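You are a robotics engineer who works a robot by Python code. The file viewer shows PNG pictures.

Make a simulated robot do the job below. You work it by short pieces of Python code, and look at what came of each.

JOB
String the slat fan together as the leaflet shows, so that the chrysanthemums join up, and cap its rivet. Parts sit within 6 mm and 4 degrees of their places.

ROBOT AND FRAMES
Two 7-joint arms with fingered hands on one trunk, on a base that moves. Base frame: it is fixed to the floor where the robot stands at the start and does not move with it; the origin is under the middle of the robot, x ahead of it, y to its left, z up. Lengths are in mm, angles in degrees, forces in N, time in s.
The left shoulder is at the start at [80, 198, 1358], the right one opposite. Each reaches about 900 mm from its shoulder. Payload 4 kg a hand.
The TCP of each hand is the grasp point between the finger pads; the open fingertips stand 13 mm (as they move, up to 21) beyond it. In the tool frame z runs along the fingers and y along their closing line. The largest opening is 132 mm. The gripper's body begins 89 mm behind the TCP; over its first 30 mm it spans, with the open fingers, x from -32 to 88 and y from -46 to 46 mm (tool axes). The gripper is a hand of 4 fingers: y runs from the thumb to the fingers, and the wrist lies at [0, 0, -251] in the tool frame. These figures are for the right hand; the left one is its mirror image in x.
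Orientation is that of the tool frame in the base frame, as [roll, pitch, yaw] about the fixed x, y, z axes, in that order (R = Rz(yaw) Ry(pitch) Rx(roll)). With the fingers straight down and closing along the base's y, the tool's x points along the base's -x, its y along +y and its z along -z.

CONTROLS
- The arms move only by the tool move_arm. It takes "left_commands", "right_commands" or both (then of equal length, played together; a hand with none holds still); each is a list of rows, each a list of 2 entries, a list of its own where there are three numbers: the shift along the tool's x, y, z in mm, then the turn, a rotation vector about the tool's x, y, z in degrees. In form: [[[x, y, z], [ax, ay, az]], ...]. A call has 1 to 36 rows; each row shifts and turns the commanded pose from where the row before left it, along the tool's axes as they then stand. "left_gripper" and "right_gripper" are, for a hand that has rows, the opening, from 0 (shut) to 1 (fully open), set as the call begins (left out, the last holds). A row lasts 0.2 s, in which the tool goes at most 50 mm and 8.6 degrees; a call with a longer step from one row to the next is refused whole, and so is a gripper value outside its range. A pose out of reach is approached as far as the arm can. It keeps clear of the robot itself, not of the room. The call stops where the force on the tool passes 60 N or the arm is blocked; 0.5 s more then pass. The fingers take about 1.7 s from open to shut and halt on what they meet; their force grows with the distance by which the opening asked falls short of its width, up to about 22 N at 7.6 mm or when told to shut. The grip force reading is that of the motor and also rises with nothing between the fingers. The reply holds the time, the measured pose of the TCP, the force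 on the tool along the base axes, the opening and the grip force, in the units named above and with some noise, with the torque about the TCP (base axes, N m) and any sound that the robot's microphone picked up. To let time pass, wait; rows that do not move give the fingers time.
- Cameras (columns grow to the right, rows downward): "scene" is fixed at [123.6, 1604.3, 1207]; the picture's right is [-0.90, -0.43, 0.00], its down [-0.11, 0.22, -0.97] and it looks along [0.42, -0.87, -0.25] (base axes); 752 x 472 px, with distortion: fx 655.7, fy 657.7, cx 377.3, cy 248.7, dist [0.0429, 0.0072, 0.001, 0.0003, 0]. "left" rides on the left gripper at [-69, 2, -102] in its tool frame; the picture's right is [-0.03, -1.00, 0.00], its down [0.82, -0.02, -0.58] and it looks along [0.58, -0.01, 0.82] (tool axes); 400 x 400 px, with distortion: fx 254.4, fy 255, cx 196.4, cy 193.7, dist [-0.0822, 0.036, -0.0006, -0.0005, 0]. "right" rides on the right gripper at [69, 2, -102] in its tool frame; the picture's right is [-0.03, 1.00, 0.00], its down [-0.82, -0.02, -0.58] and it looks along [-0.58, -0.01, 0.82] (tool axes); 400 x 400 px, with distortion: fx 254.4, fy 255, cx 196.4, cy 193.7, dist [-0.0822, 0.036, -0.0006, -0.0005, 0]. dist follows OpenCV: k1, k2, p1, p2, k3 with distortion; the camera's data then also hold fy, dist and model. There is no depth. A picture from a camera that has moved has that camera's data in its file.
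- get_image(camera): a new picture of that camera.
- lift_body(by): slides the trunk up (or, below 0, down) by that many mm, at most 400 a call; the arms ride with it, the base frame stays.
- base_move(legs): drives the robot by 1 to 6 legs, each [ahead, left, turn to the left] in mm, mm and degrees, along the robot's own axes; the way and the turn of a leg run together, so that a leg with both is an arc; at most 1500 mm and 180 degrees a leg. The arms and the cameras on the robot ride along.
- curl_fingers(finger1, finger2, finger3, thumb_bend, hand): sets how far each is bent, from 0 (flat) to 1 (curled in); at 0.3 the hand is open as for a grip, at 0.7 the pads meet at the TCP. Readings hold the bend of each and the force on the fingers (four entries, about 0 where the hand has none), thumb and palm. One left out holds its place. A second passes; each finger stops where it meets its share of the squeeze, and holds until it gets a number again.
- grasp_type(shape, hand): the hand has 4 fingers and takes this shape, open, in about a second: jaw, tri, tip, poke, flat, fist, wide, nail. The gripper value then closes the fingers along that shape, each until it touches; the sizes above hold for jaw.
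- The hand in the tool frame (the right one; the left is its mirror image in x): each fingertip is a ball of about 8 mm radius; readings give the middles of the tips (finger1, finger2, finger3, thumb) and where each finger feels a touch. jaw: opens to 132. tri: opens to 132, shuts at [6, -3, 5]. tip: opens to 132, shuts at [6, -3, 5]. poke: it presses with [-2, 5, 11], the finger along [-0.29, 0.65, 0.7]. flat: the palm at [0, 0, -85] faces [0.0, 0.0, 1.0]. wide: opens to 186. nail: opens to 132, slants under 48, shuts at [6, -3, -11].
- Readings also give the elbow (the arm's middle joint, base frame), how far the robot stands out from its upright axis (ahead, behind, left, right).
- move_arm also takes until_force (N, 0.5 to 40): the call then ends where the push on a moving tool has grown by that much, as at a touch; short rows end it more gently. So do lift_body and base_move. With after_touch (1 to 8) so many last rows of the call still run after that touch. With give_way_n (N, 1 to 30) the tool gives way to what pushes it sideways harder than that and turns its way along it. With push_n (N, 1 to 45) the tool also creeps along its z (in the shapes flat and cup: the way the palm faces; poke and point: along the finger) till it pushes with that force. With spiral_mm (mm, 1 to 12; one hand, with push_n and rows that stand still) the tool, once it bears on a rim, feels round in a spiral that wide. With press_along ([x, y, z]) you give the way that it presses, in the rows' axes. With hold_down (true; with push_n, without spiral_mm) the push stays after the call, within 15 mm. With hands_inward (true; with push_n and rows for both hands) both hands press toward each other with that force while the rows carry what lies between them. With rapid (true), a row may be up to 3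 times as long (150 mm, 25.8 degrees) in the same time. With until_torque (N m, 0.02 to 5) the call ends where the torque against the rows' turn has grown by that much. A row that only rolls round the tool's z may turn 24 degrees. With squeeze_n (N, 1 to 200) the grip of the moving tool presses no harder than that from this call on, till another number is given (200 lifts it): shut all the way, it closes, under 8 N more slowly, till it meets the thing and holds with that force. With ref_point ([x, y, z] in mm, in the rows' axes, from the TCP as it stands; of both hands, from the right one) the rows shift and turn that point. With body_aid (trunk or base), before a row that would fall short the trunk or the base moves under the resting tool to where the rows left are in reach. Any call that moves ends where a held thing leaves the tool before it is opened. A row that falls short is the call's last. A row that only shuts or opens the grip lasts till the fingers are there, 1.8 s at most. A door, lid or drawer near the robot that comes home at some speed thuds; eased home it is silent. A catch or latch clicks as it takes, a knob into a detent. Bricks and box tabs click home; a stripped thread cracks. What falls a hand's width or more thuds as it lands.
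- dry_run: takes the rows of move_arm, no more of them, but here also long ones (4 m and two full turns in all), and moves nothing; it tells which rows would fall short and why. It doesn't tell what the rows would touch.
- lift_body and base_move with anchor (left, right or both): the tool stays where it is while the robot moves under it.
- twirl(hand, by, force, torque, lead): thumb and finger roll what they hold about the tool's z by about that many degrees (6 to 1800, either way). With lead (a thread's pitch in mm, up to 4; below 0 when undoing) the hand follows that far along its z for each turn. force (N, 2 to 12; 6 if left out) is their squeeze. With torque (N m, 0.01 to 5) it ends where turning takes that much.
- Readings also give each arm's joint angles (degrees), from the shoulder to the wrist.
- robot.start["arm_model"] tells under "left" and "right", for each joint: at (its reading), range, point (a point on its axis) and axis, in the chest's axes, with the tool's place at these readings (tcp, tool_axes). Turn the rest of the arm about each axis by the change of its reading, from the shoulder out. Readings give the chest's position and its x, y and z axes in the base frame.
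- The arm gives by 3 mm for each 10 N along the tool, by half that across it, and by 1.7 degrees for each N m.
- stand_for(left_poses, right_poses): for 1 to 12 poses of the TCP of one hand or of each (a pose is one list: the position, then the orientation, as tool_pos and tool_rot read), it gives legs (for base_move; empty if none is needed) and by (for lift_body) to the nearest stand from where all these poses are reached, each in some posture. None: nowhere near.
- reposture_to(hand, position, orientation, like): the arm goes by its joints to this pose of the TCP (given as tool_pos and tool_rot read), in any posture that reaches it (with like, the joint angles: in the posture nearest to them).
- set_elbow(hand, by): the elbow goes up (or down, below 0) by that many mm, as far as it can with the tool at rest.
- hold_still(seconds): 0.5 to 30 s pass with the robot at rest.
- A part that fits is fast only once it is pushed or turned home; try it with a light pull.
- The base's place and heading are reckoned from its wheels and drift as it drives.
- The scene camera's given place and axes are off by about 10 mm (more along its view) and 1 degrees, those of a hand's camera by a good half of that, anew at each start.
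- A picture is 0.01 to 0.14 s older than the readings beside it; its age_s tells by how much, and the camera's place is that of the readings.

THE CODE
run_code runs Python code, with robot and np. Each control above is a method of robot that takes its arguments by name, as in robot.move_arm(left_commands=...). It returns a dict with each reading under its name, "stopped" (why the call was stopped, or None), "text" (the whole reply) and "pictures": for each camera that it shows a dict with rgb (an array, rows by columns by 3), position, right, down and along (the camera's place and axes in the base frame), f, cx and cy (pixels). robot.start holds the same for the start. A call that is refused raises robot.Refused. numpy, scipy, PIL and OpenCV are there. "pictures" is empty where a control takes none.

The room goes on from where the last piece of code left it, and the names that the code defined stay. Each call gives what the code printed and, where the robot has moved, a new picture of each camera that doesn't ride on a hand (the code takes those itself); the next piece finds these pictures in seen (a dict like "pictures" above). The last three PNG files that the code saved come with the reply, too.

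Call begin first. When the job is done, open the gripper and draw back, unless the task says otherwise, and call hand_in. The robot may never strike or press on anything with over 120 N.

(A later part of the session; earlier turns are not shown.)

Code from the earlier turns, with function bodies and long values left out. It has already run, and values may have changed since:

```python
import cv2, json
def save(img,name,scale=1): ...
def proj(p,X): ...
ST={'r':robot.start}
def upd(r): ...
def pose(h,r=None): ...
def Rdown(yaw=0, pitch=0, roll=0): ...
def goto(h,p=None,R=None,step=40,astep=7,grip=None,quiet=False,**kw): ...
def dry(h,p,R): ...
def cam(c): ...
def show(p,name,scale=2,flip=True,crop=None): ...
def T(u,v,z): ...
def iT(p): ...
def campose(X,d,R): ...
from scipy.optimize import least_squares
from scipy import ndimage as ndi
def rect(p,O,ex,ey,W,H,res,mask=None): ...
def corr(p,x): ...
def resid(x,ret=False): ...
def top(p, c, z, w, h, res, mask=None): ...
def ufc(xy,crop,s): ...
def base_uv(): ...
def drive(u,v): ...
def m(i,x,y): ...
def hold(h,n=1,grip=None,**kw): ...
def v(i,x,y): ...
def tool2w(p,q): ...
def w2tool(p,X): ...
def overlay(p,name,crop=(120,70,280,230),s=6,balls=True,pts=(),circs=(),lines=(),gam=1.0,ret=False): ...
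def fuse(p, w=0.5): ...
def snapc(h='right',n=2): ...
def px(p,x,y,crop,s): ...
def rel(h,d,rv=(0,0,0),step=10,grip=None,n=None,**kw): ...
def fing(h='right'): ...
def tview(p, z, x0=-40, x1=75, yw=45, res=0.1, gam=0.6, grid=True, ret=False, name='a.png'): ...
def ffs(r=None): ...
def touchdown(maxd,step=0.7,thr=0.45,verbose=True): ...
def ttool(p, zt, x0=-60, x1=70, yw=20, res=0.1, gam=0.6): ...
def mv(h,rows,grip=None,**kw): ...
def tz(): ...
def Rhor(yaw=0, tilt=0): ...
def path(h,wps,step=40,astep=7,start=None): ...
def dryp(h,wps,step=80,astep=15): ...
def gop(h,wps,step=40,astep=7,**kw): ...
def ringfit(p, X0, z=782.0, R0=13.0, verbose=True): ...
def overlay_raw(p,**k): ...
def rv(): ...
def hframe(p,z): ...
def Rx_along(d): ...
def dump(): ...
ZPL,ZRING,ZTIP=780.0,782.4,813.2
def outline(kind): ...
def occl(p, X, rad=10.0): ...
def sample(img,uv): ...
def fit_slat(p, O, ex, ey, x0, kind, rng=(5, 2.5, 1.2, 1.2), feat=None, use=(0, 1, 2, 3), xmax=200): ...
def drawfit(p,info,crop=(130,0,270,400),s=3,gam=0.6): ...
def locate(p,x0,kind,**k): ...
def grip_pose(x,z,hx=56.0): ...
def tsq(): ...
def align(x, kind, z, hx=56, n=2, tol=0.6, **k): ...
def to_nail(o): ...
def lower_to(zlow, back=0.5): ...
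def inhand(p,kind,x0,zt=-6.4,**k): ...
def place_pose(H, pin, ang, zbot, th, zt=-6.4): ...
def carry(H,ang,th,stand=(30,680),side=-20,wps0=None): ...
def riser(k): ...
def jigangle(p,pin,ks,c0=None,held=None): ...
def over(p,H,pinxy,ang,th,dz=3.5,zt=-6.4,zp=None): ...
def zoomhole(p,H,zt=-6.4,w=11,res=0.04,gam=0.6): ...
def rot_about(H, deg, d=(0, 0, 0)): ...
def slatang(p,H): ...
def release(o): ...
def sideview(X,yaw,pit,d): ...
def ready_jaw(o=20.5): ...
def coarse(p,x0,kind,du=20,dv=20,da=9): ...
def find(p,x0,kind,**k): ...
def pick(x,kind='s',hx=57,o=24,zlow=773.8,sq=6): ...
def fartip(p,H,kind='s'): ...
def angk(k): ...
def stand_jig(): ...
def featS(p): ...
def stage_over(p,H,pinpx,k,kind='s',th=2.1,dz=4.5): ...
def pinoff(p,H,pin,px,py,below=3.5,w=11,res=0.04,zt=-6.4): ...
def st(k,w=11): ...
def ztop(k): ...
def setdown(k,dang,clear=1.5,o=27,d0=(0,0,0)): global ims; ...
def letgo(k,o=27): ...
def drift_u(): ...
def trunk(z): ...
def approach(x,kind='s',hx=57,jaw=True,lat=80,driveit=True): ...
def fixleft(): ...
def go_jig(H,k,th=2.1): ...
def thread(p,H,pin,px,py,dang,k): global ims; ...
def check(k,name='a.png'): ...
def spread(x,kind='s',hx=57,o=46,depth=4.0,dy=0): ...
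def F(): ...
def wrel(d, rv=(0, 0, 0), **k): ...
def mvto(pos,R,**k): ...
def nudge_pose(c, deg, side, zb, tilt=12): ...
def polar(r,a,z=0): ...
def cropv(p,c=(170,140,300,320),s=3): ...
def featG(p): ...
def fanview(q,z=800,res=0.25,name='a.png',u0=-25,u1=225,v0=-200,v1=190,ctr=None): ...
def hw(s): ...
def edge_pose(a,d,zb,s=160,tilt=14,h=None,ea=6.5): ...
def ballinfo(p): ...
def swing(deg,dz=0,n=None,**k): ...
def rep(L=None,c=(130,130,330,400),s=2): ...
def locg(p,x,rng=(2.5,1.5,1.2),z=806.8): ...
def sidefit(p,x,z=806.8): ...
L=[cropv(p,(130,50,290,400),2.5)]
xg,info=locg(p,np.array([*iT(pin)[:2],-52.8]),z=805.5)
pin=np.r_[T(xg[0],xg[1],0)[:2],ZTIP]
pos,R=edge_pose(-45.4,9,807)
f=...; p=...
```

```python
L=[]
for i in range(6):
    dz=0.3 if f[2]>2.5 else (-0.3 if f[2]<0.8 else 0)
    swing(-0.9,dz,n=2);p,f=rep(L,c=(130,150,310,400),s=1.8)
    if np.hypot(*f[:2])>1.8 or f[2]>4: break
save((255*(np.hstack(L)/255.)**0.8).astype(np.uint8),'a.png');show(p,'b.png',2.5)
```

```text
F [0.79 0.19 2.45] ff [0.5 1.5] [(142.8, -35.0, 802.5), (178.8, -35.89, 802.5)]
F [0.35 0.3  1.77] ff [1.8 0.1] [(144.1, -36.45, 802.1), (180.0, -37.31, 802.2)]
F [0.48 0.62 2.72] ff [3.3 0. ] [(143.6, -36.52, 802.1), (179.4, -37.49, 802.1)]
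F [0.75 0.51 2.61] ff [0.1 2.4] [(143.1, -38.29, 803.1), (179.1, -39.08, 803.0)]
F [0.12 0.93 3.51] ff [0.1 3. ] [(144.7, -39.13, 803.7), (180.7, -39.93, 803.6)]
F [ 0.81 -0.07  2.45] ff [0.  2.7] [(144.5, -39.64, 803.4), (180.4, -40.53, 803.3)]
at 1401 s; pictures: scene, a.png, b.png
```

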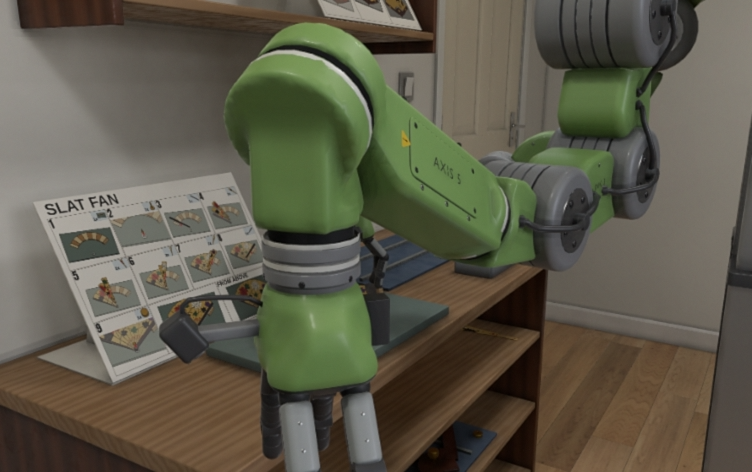

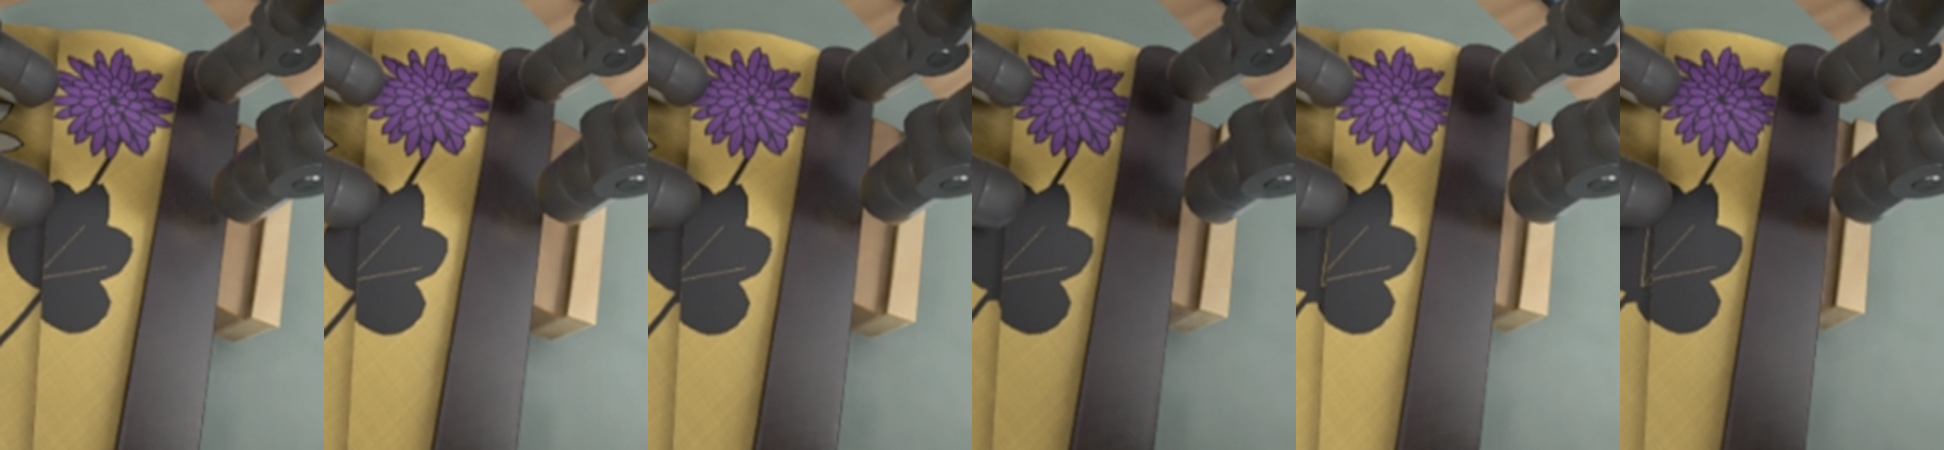

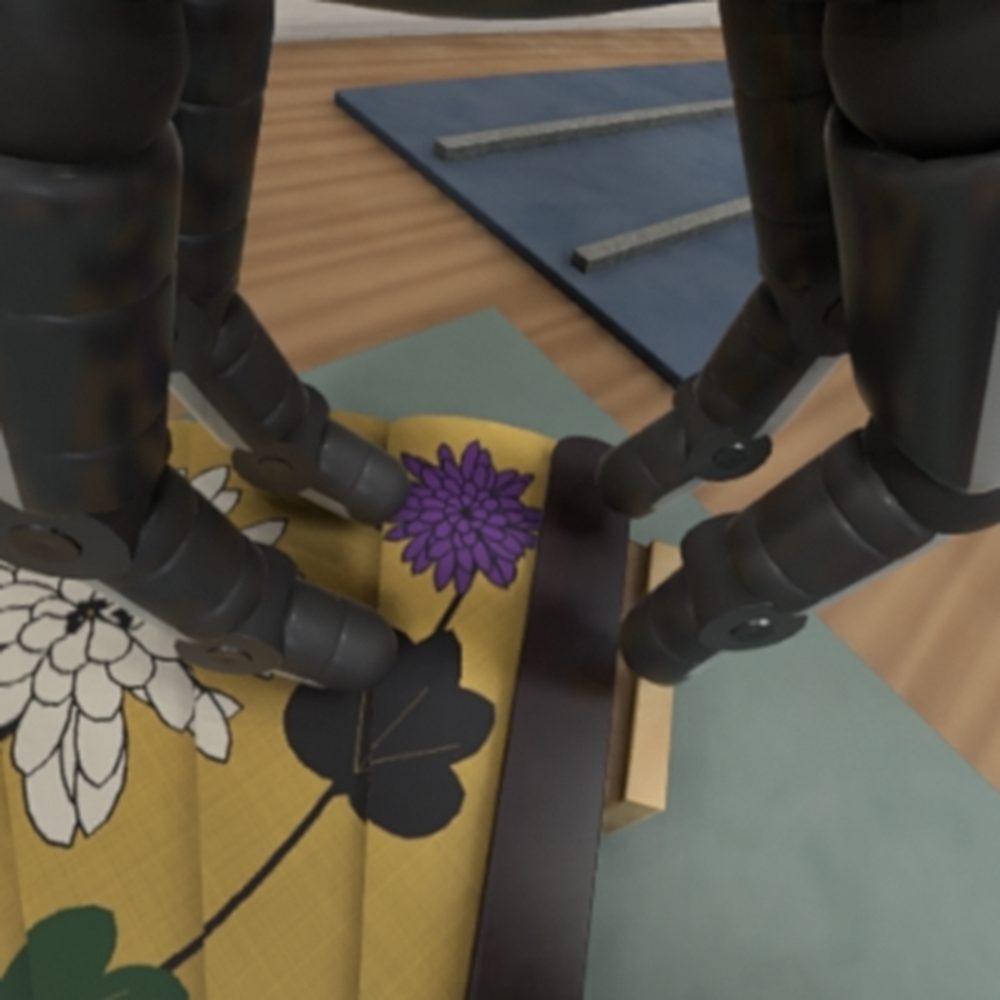

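```python
L=[]
for i in range(4):
    dz=0.3 if f[2]>2.2 else (-0.3 if f[2]<0.5 else 0)
    swing(-0.5,dz,n=1);p,f=rep(L,c=(60,150,290,400),s=2)
    if np.hypot(*f[:2])>1.3 or f[2]>4: break
save((255*(np.hstack(L)/255.)**0.8).astype(np.uint8),'a.png')
```

```text
F [0.78 0.39 2.04] ff [0.7 1.4] [(143.6, -40.54, 802.3), (179.5, -41.34, 802.4)]
F [0.03 0.73 1.98] ff [0.  2.7] [(144.1, -40.83, 803.3), (180.1, -41.66, 803.4)]
F [0.38 0.64 1.84] ff [0.3 1.4] [(144.3, -41.37, 802.9), (180.2, -42.25, 803.0)]
F [1.14 0.63 1.17] ff [0.  1.5] [(143.6, -41.71, 803.4), (179.5, -42.62, 803.5)]
at 1409 s; pictures: scene, a.png
```

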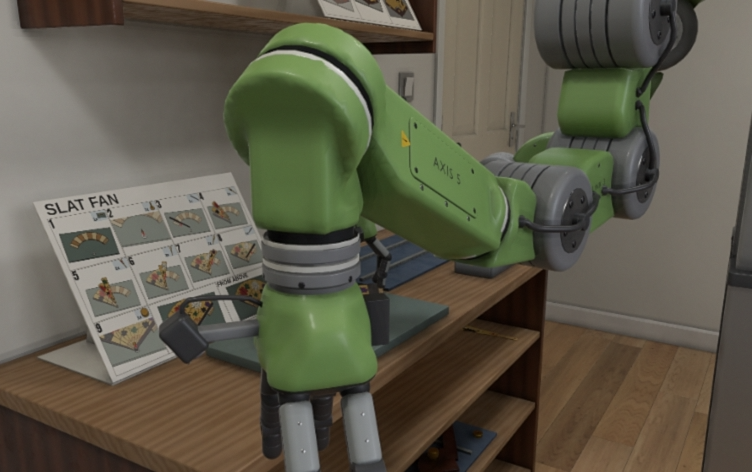

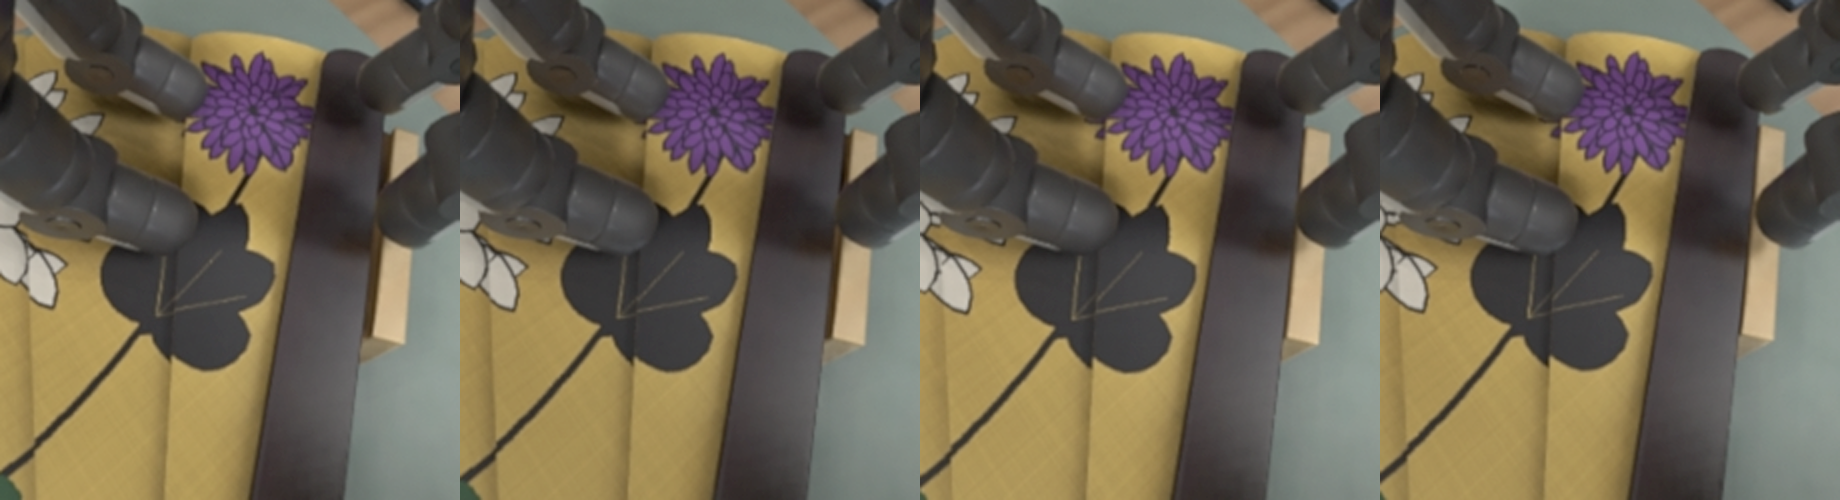

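```python
swing(0.7,1.0,n=2);wrel((0,0,30),step=6)
upd(robot.grasp_type(shape='wide',hand='right'))
c=polar(110,-6,800);R=Rdown(-7-6,14);pp=campose(c,235,R);print(iT(pp),dry('right',pp,R)[:40])
goto('right',pp,R,step=20,quiet=True);q=snapc(n=6);show(q,'b.png',3)
fanview(q,798)
```

```text
[554.26 651.24 903.26] every row is in reach
right fingertips a
at 1415 s; pictures: scene, b.png, a.png
```

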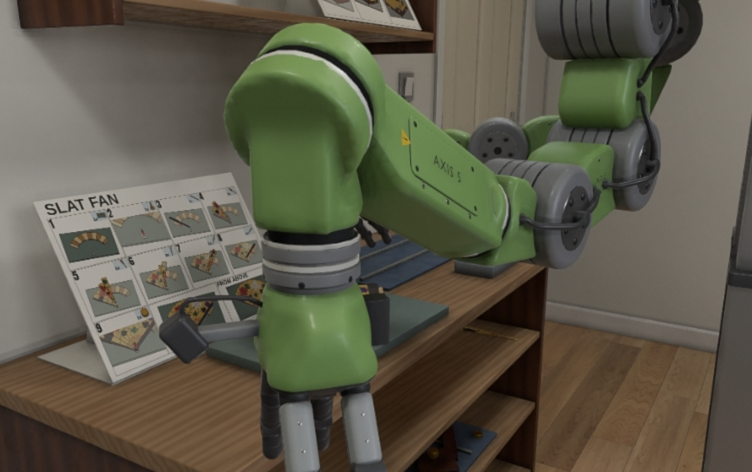

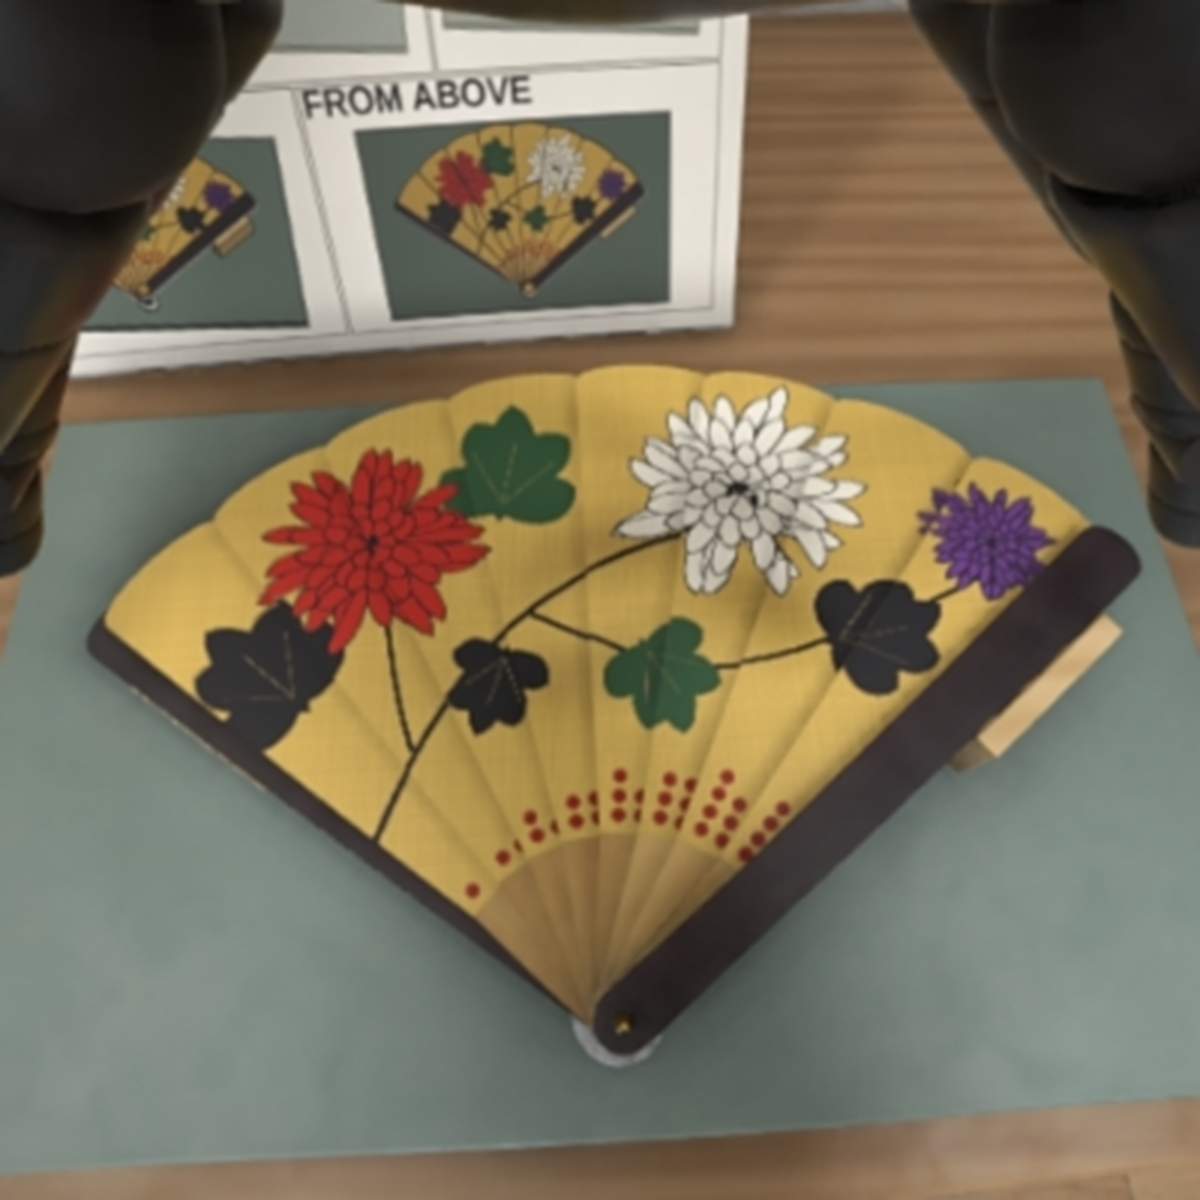

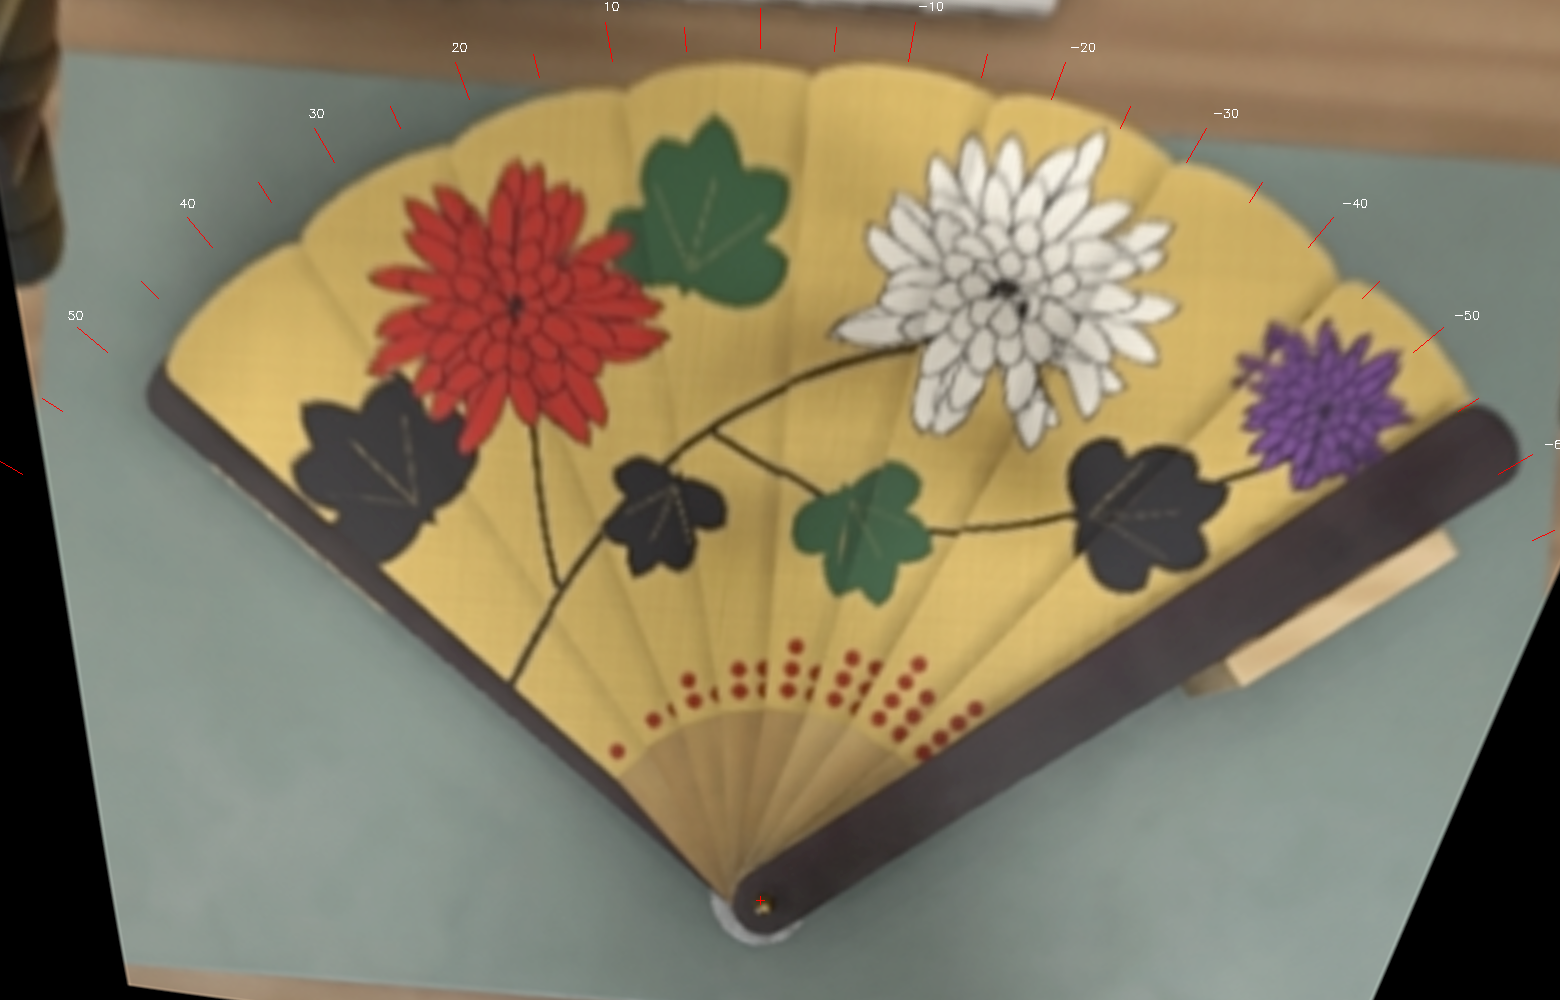

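```python
X=np.r_[pin[:2],802.]
R=Rdown(-7,-38);pp=campose(X,185,R);print(iT(pp),dry('right',pp,R)[:300])
print([iT(pp+R.apply(t)).round(0) for t in [(18,101,-5),(-18,101,-5),(88,0,-110),(35,110,-60)]])
if dry('right',pp,R).startswith('every'):
    gop('right',[(pp+[0,0,50],R),(pp,R)],step=20);q=snapc(n=8)
    uv=proj(q,X)[0];print(uv)
    def zoomat(q,X,w=30,s=14,gam=0.8):
        u,v=proj(q,X)[0];M=np.array([[-s,0,s*(u+w)],[0,-s,s*(v+w)]],float)
        im=cv2.warpAffine(q['rgb'],M,(2*w*s,2*w*s),flags=cv2.INTER_CUBIC);return np.ascontiguousarray((255*(im/255.)**gam).astype(np.uint8)),M
    im,M=zoomat(q,X,w=36)
    for z in range(780,818,2):
        a=M@np.r_[proj(q,np.r_[pin[:2],z]+T(0,-13,0))[0],1];cv2.line(im,(int(a[0]),int(a[1])),(int(a[0])+(20 if z%10==0 else 8),int(a[1])),(255,0,0),1)
        if z%10==0: cv2.putText(im,str(z),(int(a[0])+22,int(a[1])+4),0,0.5,(255,255,0),1)
    save(im,'a.png');show(q,'b.png',2.5)
```

```text
[427.64 657.63 817.23] every row is in reach
right fingertips at the last pose, as now bent (base frame): [[495.0, 702.0, 815.0], [523.0, 699.0, 837.0], [499.0, 499.0, 837.0], [469.0, 502.0, 816.0]]
[array([410., 759., 810.]), array([439., 759., 832.]), array([291., 658., 850.]), array([363., 768., 843.])]
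[200.43 191.  ]
at 1418 s; pictures: scene, a.png, b.png
```

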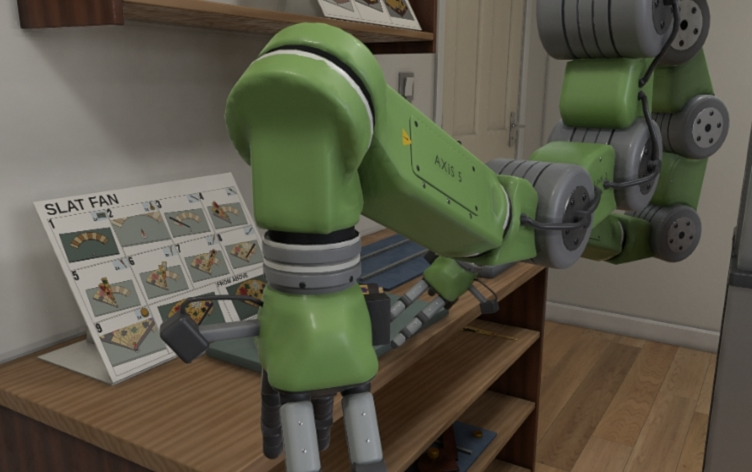

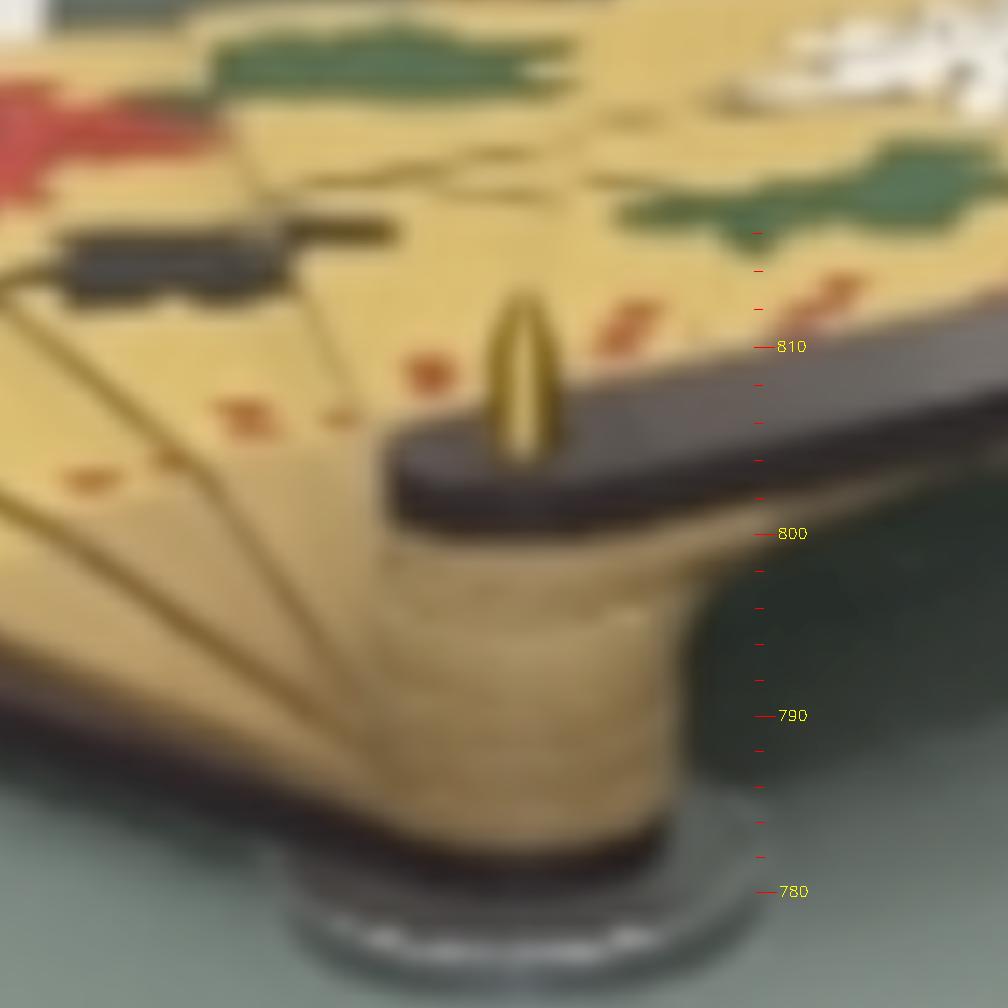

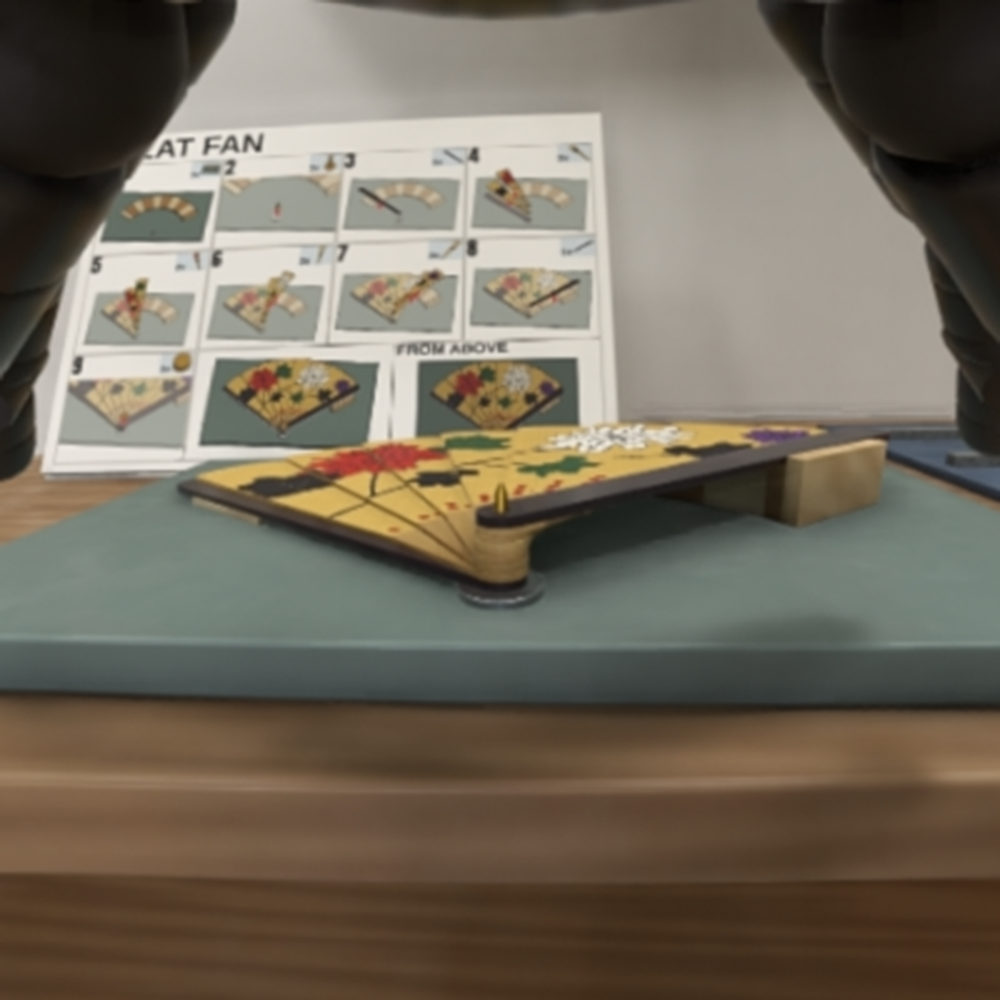

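```python
PT=pin.copy();ZGT=804.4
p0,R0=pose('right')
gop('right',[(p0+[0,0,60],R0),(T(base_uv()[0]+500,base_uv()[1]-120,880),Rdown(-7,0))],step=25)
upd(robot.grasp_type(shape='jaw',hand='right'))
drive(97+drift_u(),150)
trunk(1230);fixleft()
CAP=T(713,-110,776.3)
R=Rdown(-7,0);pos=CAP-R.apply([40,0,0]);pos[2]=825
t=dryp('right',[(pos+[0,0,30],R),(pos,R),(pos-[0,0,58]-T(22,0,0),R)]);print(t[:100])
if t.startswith('every'):
    gop('right',[(pos+[0,0,30],R),(pos,R)],step=30)
    p=snapc(n=4);show(p,'b.png',2.5);tview(p,776.3,x0=0,x1=70,yw=40,res=0.08)
```

```text
base [ 99.41 152.85   0.1 ] None
chest 1264.6 left z 903.1
left z 974.0
every row is in reach
at 1431 s; pictures: scene, b.png, a.png
```

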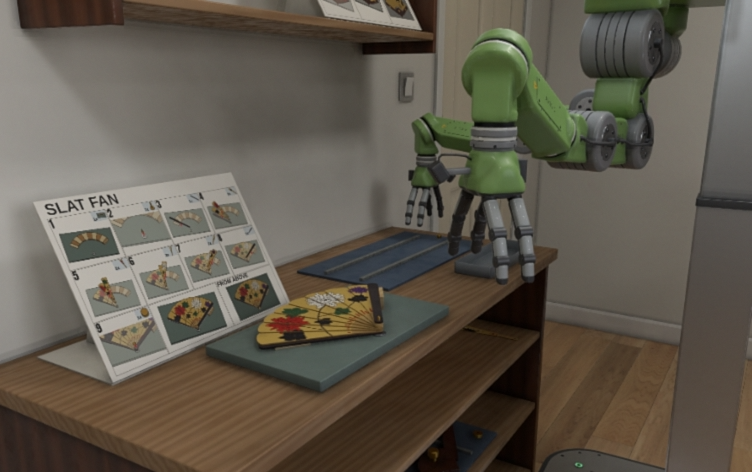

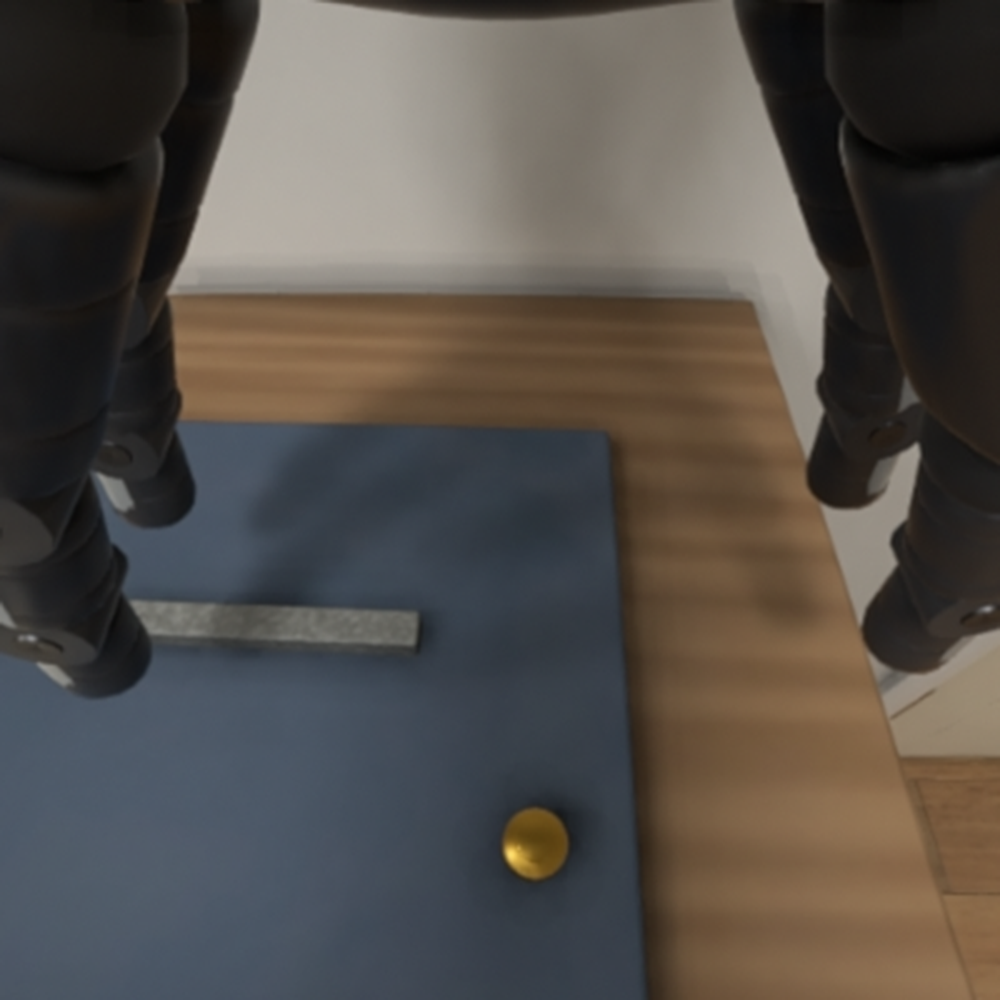

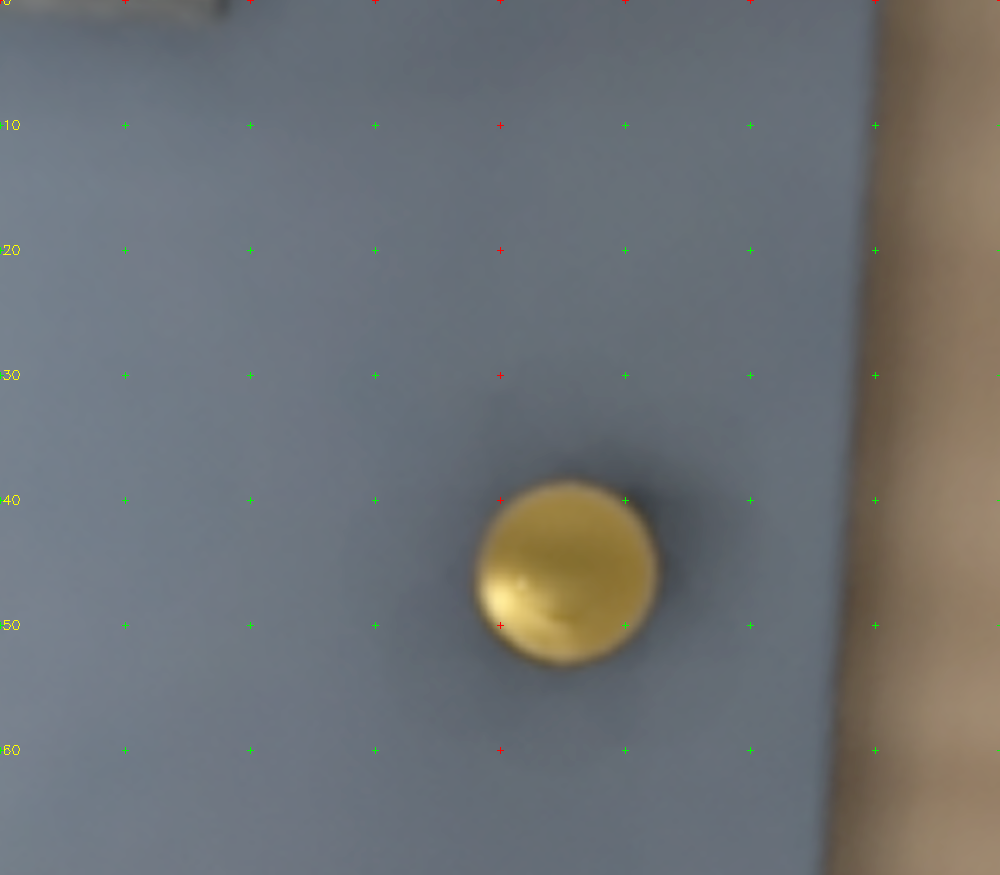

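```python
o_,ex_,ey_=hframe(p,776.3);CAP=o_+45.7*ex_-5.3*ey_;print(iT(CAP));ptop=p
X=np.r_[CAP[:2],773.]
hold('right',1,0.5)
R=Rdown(-7,-32);pp=campose(X+[0,0,8],165,R);print(iT(pp),dry('right',pp,R)[:300])
print([iT(pp+R.apply(t)).round(0) for t in [(18,41,15),(-18,41,15),(88,0,-110),(35,80,-60)]])
if dry('right',pp,R).startswith('every'):
    gop('right',[(pp+[0,0,40],R),(pp,R)],step=20);q=snapc(n=8)
    im,M=zoomat(q,X,w=24,s=20)
    for z in range(764,784,1):
        a=M@np.r_[proj(q,np.r_[CAP[:2],z]+T(0,-9,0))[0],1];cv2.line(im,(int(a[0]),int(a[1])),(int(a[0])+(20 if z%5==0 else 8),int(a[1])),(255,0,0),1)
        if z%5==0: cv2.putText(im,str(z),(int(a[0])+22,int(a[1])+4),0,0.5,(255,255,0),1)
    for z in (768.5,776.3):
        for t in np.linspace(0,6.283,40):
            a=M@np.r_[proj(q,np.r_[CAP[:2],z]+7*np.array([np.cos(t),np.sin(t),0]))[0],1];cv2.circle(im,(int(a[0]),int(a[1])),1,(0,255,0),-1)
    save(im,'a.png');show(q,'b.png',2.5)
```

```text
[ 707.66 -116.44  776.3 ]
[ 668.   -116.46  794.71] every row is in reach
right fingertips at the last pose, as now bent (base frame): [[641.0, -155.0, 781.0], [671.0, -159.0, 801.0], [661.0, -238.0, 800.0], [630.0, -239.0, 781.0]]
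[array([661., -75., 772.]), array([691., -75., 792.]), array([ 535., -116.,  841.]), array([607., -36., 827.])]
at 1435 s; pictures: scene, a.png, b.png
```

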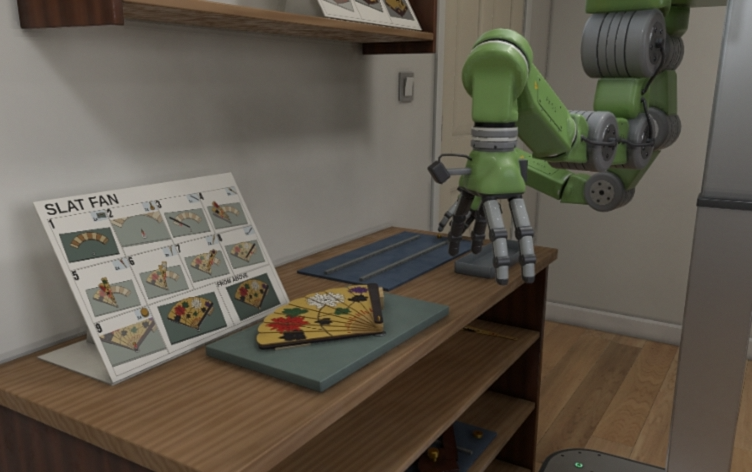

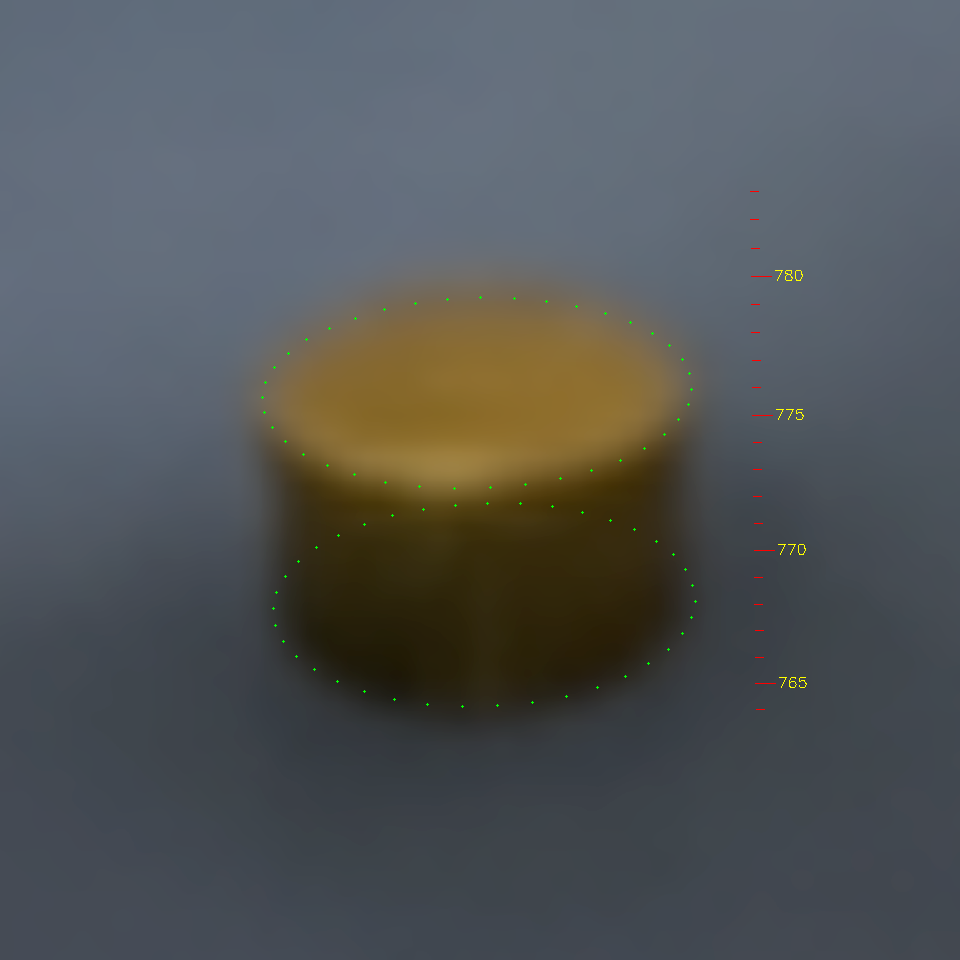

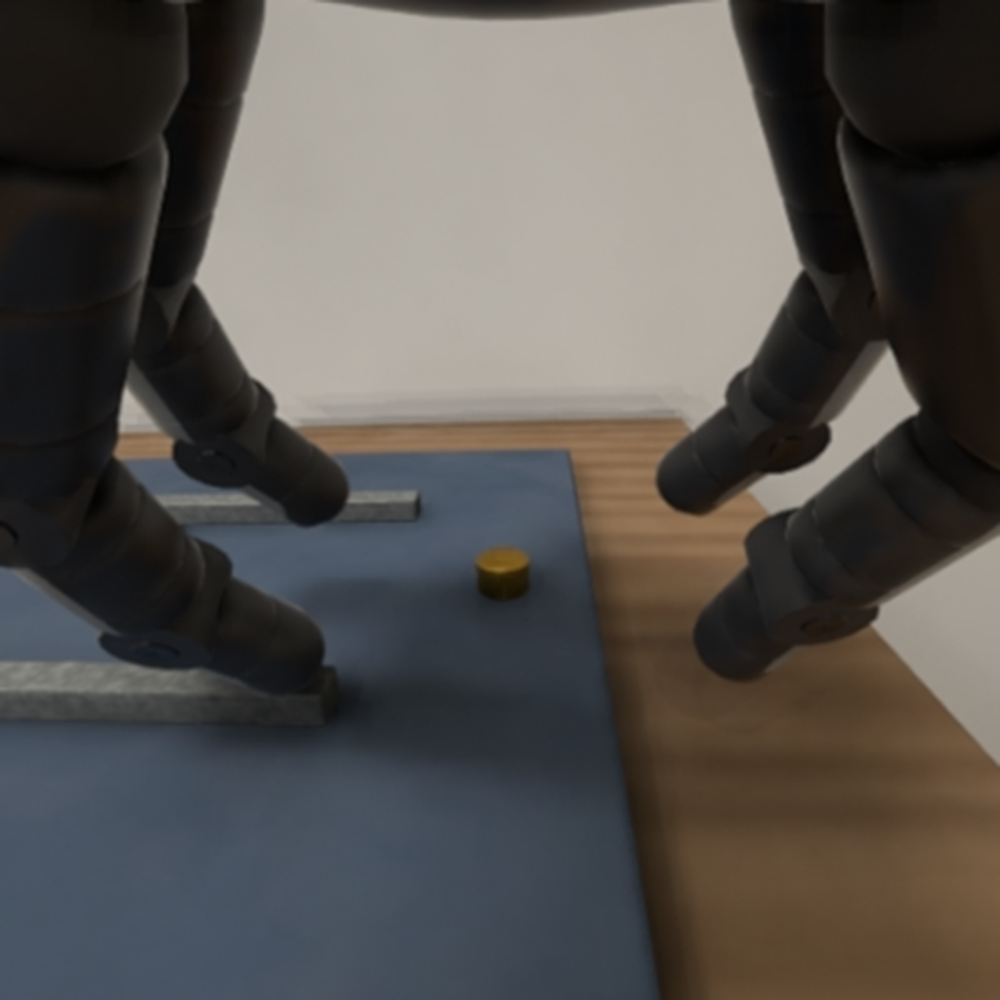

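```python
print(F(),ffs(),ST['r'].get('right_touch'),iT(q['tp']))
wrel((0,0,40),step=8);print(F(),ffs())
R=Rdown(-7+12,0);pos=CAP-R.apply([45,-0.6,0]);pos[2]=815
gop('right',[(pos+[0,0,20],R),(pos,R)],step=20)
to_nail(24)
p=snapc(n=4);show(p,'b.png',2.5)
```

```text
[ 1.26 -0.12  8.2 ] [8.1 0.  0.  0.  0.  0. ] [[22.7, 41.9, 13.8], None, None, None] [ 668.94 -116.64  799.57]
[-0.09 -0.4   0.11] [0.  0.1 0.  0.1 0.  0. ]
at 1445 s; pictures: scene, b.png
```

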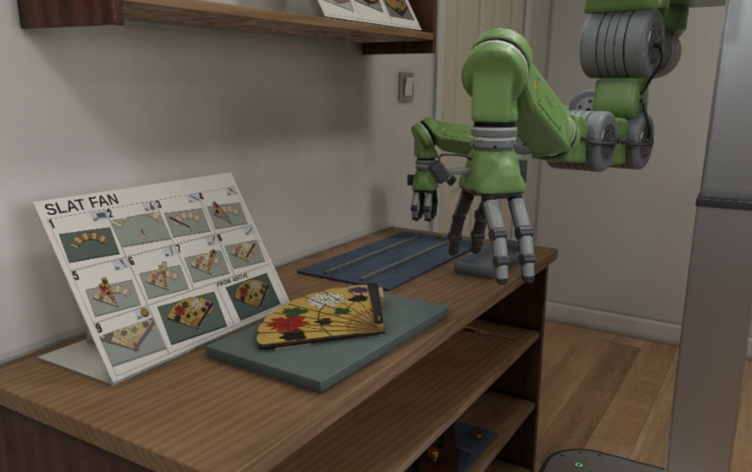

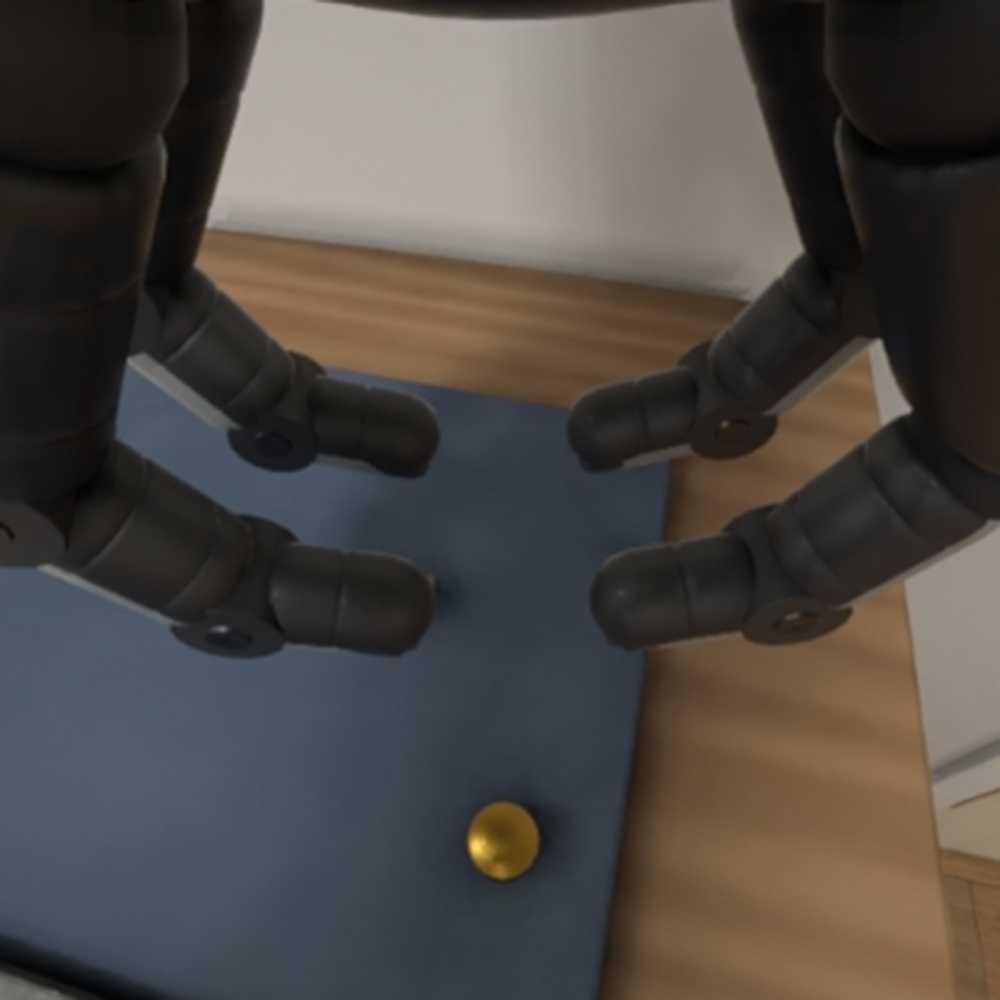

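```python
def capfit(p,c,zb,h=7.6,Rr=7.1,half=80,rng=(3,1.2,0.8),feat=None,verbose=True):
    # c world xy; cylinder from zb to zb+h; far arc of the top, near arc of the bottom
    rgb=p['rgb'].astype(float);Fm=rgb[...,0]-rgb[...,2] if feat is None else feat
    c=np.r_[c[:2],0.].copy();v=c-np.array(p['position']);v[2]=0;a0=np.arctan2(v[1],v[0])
    th=np.radians(np.linspace(-half,half,25));A=np.r_[a0+th,a0+np.pi+th];Z=np.r_[np.full(25,zb+h),np.full(25,zb)]
    N=np.c_[np.cos(A),np.sin(A),np.zeros(50)]
    for r_ in rng:
        ts=np.arange(-r_-0.5,r_+0.51,0.05)
        X=c+N[:,None,:]*(Rr+ts)[None,:,None];X[...,2]=Z[:,None]
        pr=sample(Fm,proj(p,X.reshape(-1,3))).reshape(50,-1)
        g=-ndi.gaussian_filter1d(pr,5,axis=1,order=1)[:,10:-10];t=ts[10:-10][g.argmax(1)]
        top=np.arange(50)<25
        so=least_squares(lambda y:t-N[:,:2]@y[:2]-y[2],np.zeros(3),loss='cauchy',f_scale=0.2)
        E=c+N*(Rr+t)[:,None];E[:,2]=Z
        c[:2]+=so.x[:2]
    ct=w2tool(p,np.r_[c[:2],zb+h/2])
    if verbose: print('cap',iT(c)[:2],'in tool',ct,'dR %.2f'%so.x[2],'rms %.2f'%np.sqrt(np.median(so.fun**2)))
    return np.r_[c[:2],zb],ct,E
def drawcap(p,c,E=None,w=40,s=12,h=7.6):
    im,M=zoomat(p,c+[0,0,h/2],w=w,s=s)
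    for z in (0,h):
        for t in np.linspace(0,6.283,48):
            a=M@np.r_[proj(p,c+[0,0,z]+7.1*np.array([np.cos(t),np.sin(t),0]))[0],1];cv2.circle(im,(int(a[0]),int(a[1])),1,(255,0,0),-1)
    if E is not None:
        for e in proj(p,E):
            a=M@np.r_[e,1];cv2.circle(im,(int(a[0]),int(a[1])),2,(0,255,0),-1)
    return im
C,ct,E=capfit(p,CAP,768.5)
pos=np.r_[C[:2],0]-R.apply([18,-0.6,0]);pos[2]=781
mvto(pos+[0,0,12],R,step=10);mvto(pos,R,step=4)
p=snapc(n=4);C,ct,E=capfit(p,C,768.5,half=55);print(p['tp'][2],ST['r']['right_fingertips'])
save(drawcap(p,C,E),'a.png');show(p,'b.png',2.5)
```

```text
cap [ 708.08 -116.11] in tool [46.32  1.53 41.84] dR -0.29 rms 0.10
cap [ 709.19 -115.77] in tool [17.07 -1.75  9.46] dR -0.79 rms 0.01
781.831498718197 [[17.8, 20.1, -10.9], [-17.9, 20.4, -10.8], [-19.1, -20.3, -10.7], [18.4, -22.0, -11.3]]
at 1449 s; pictures: scene, a.png, b.png
```

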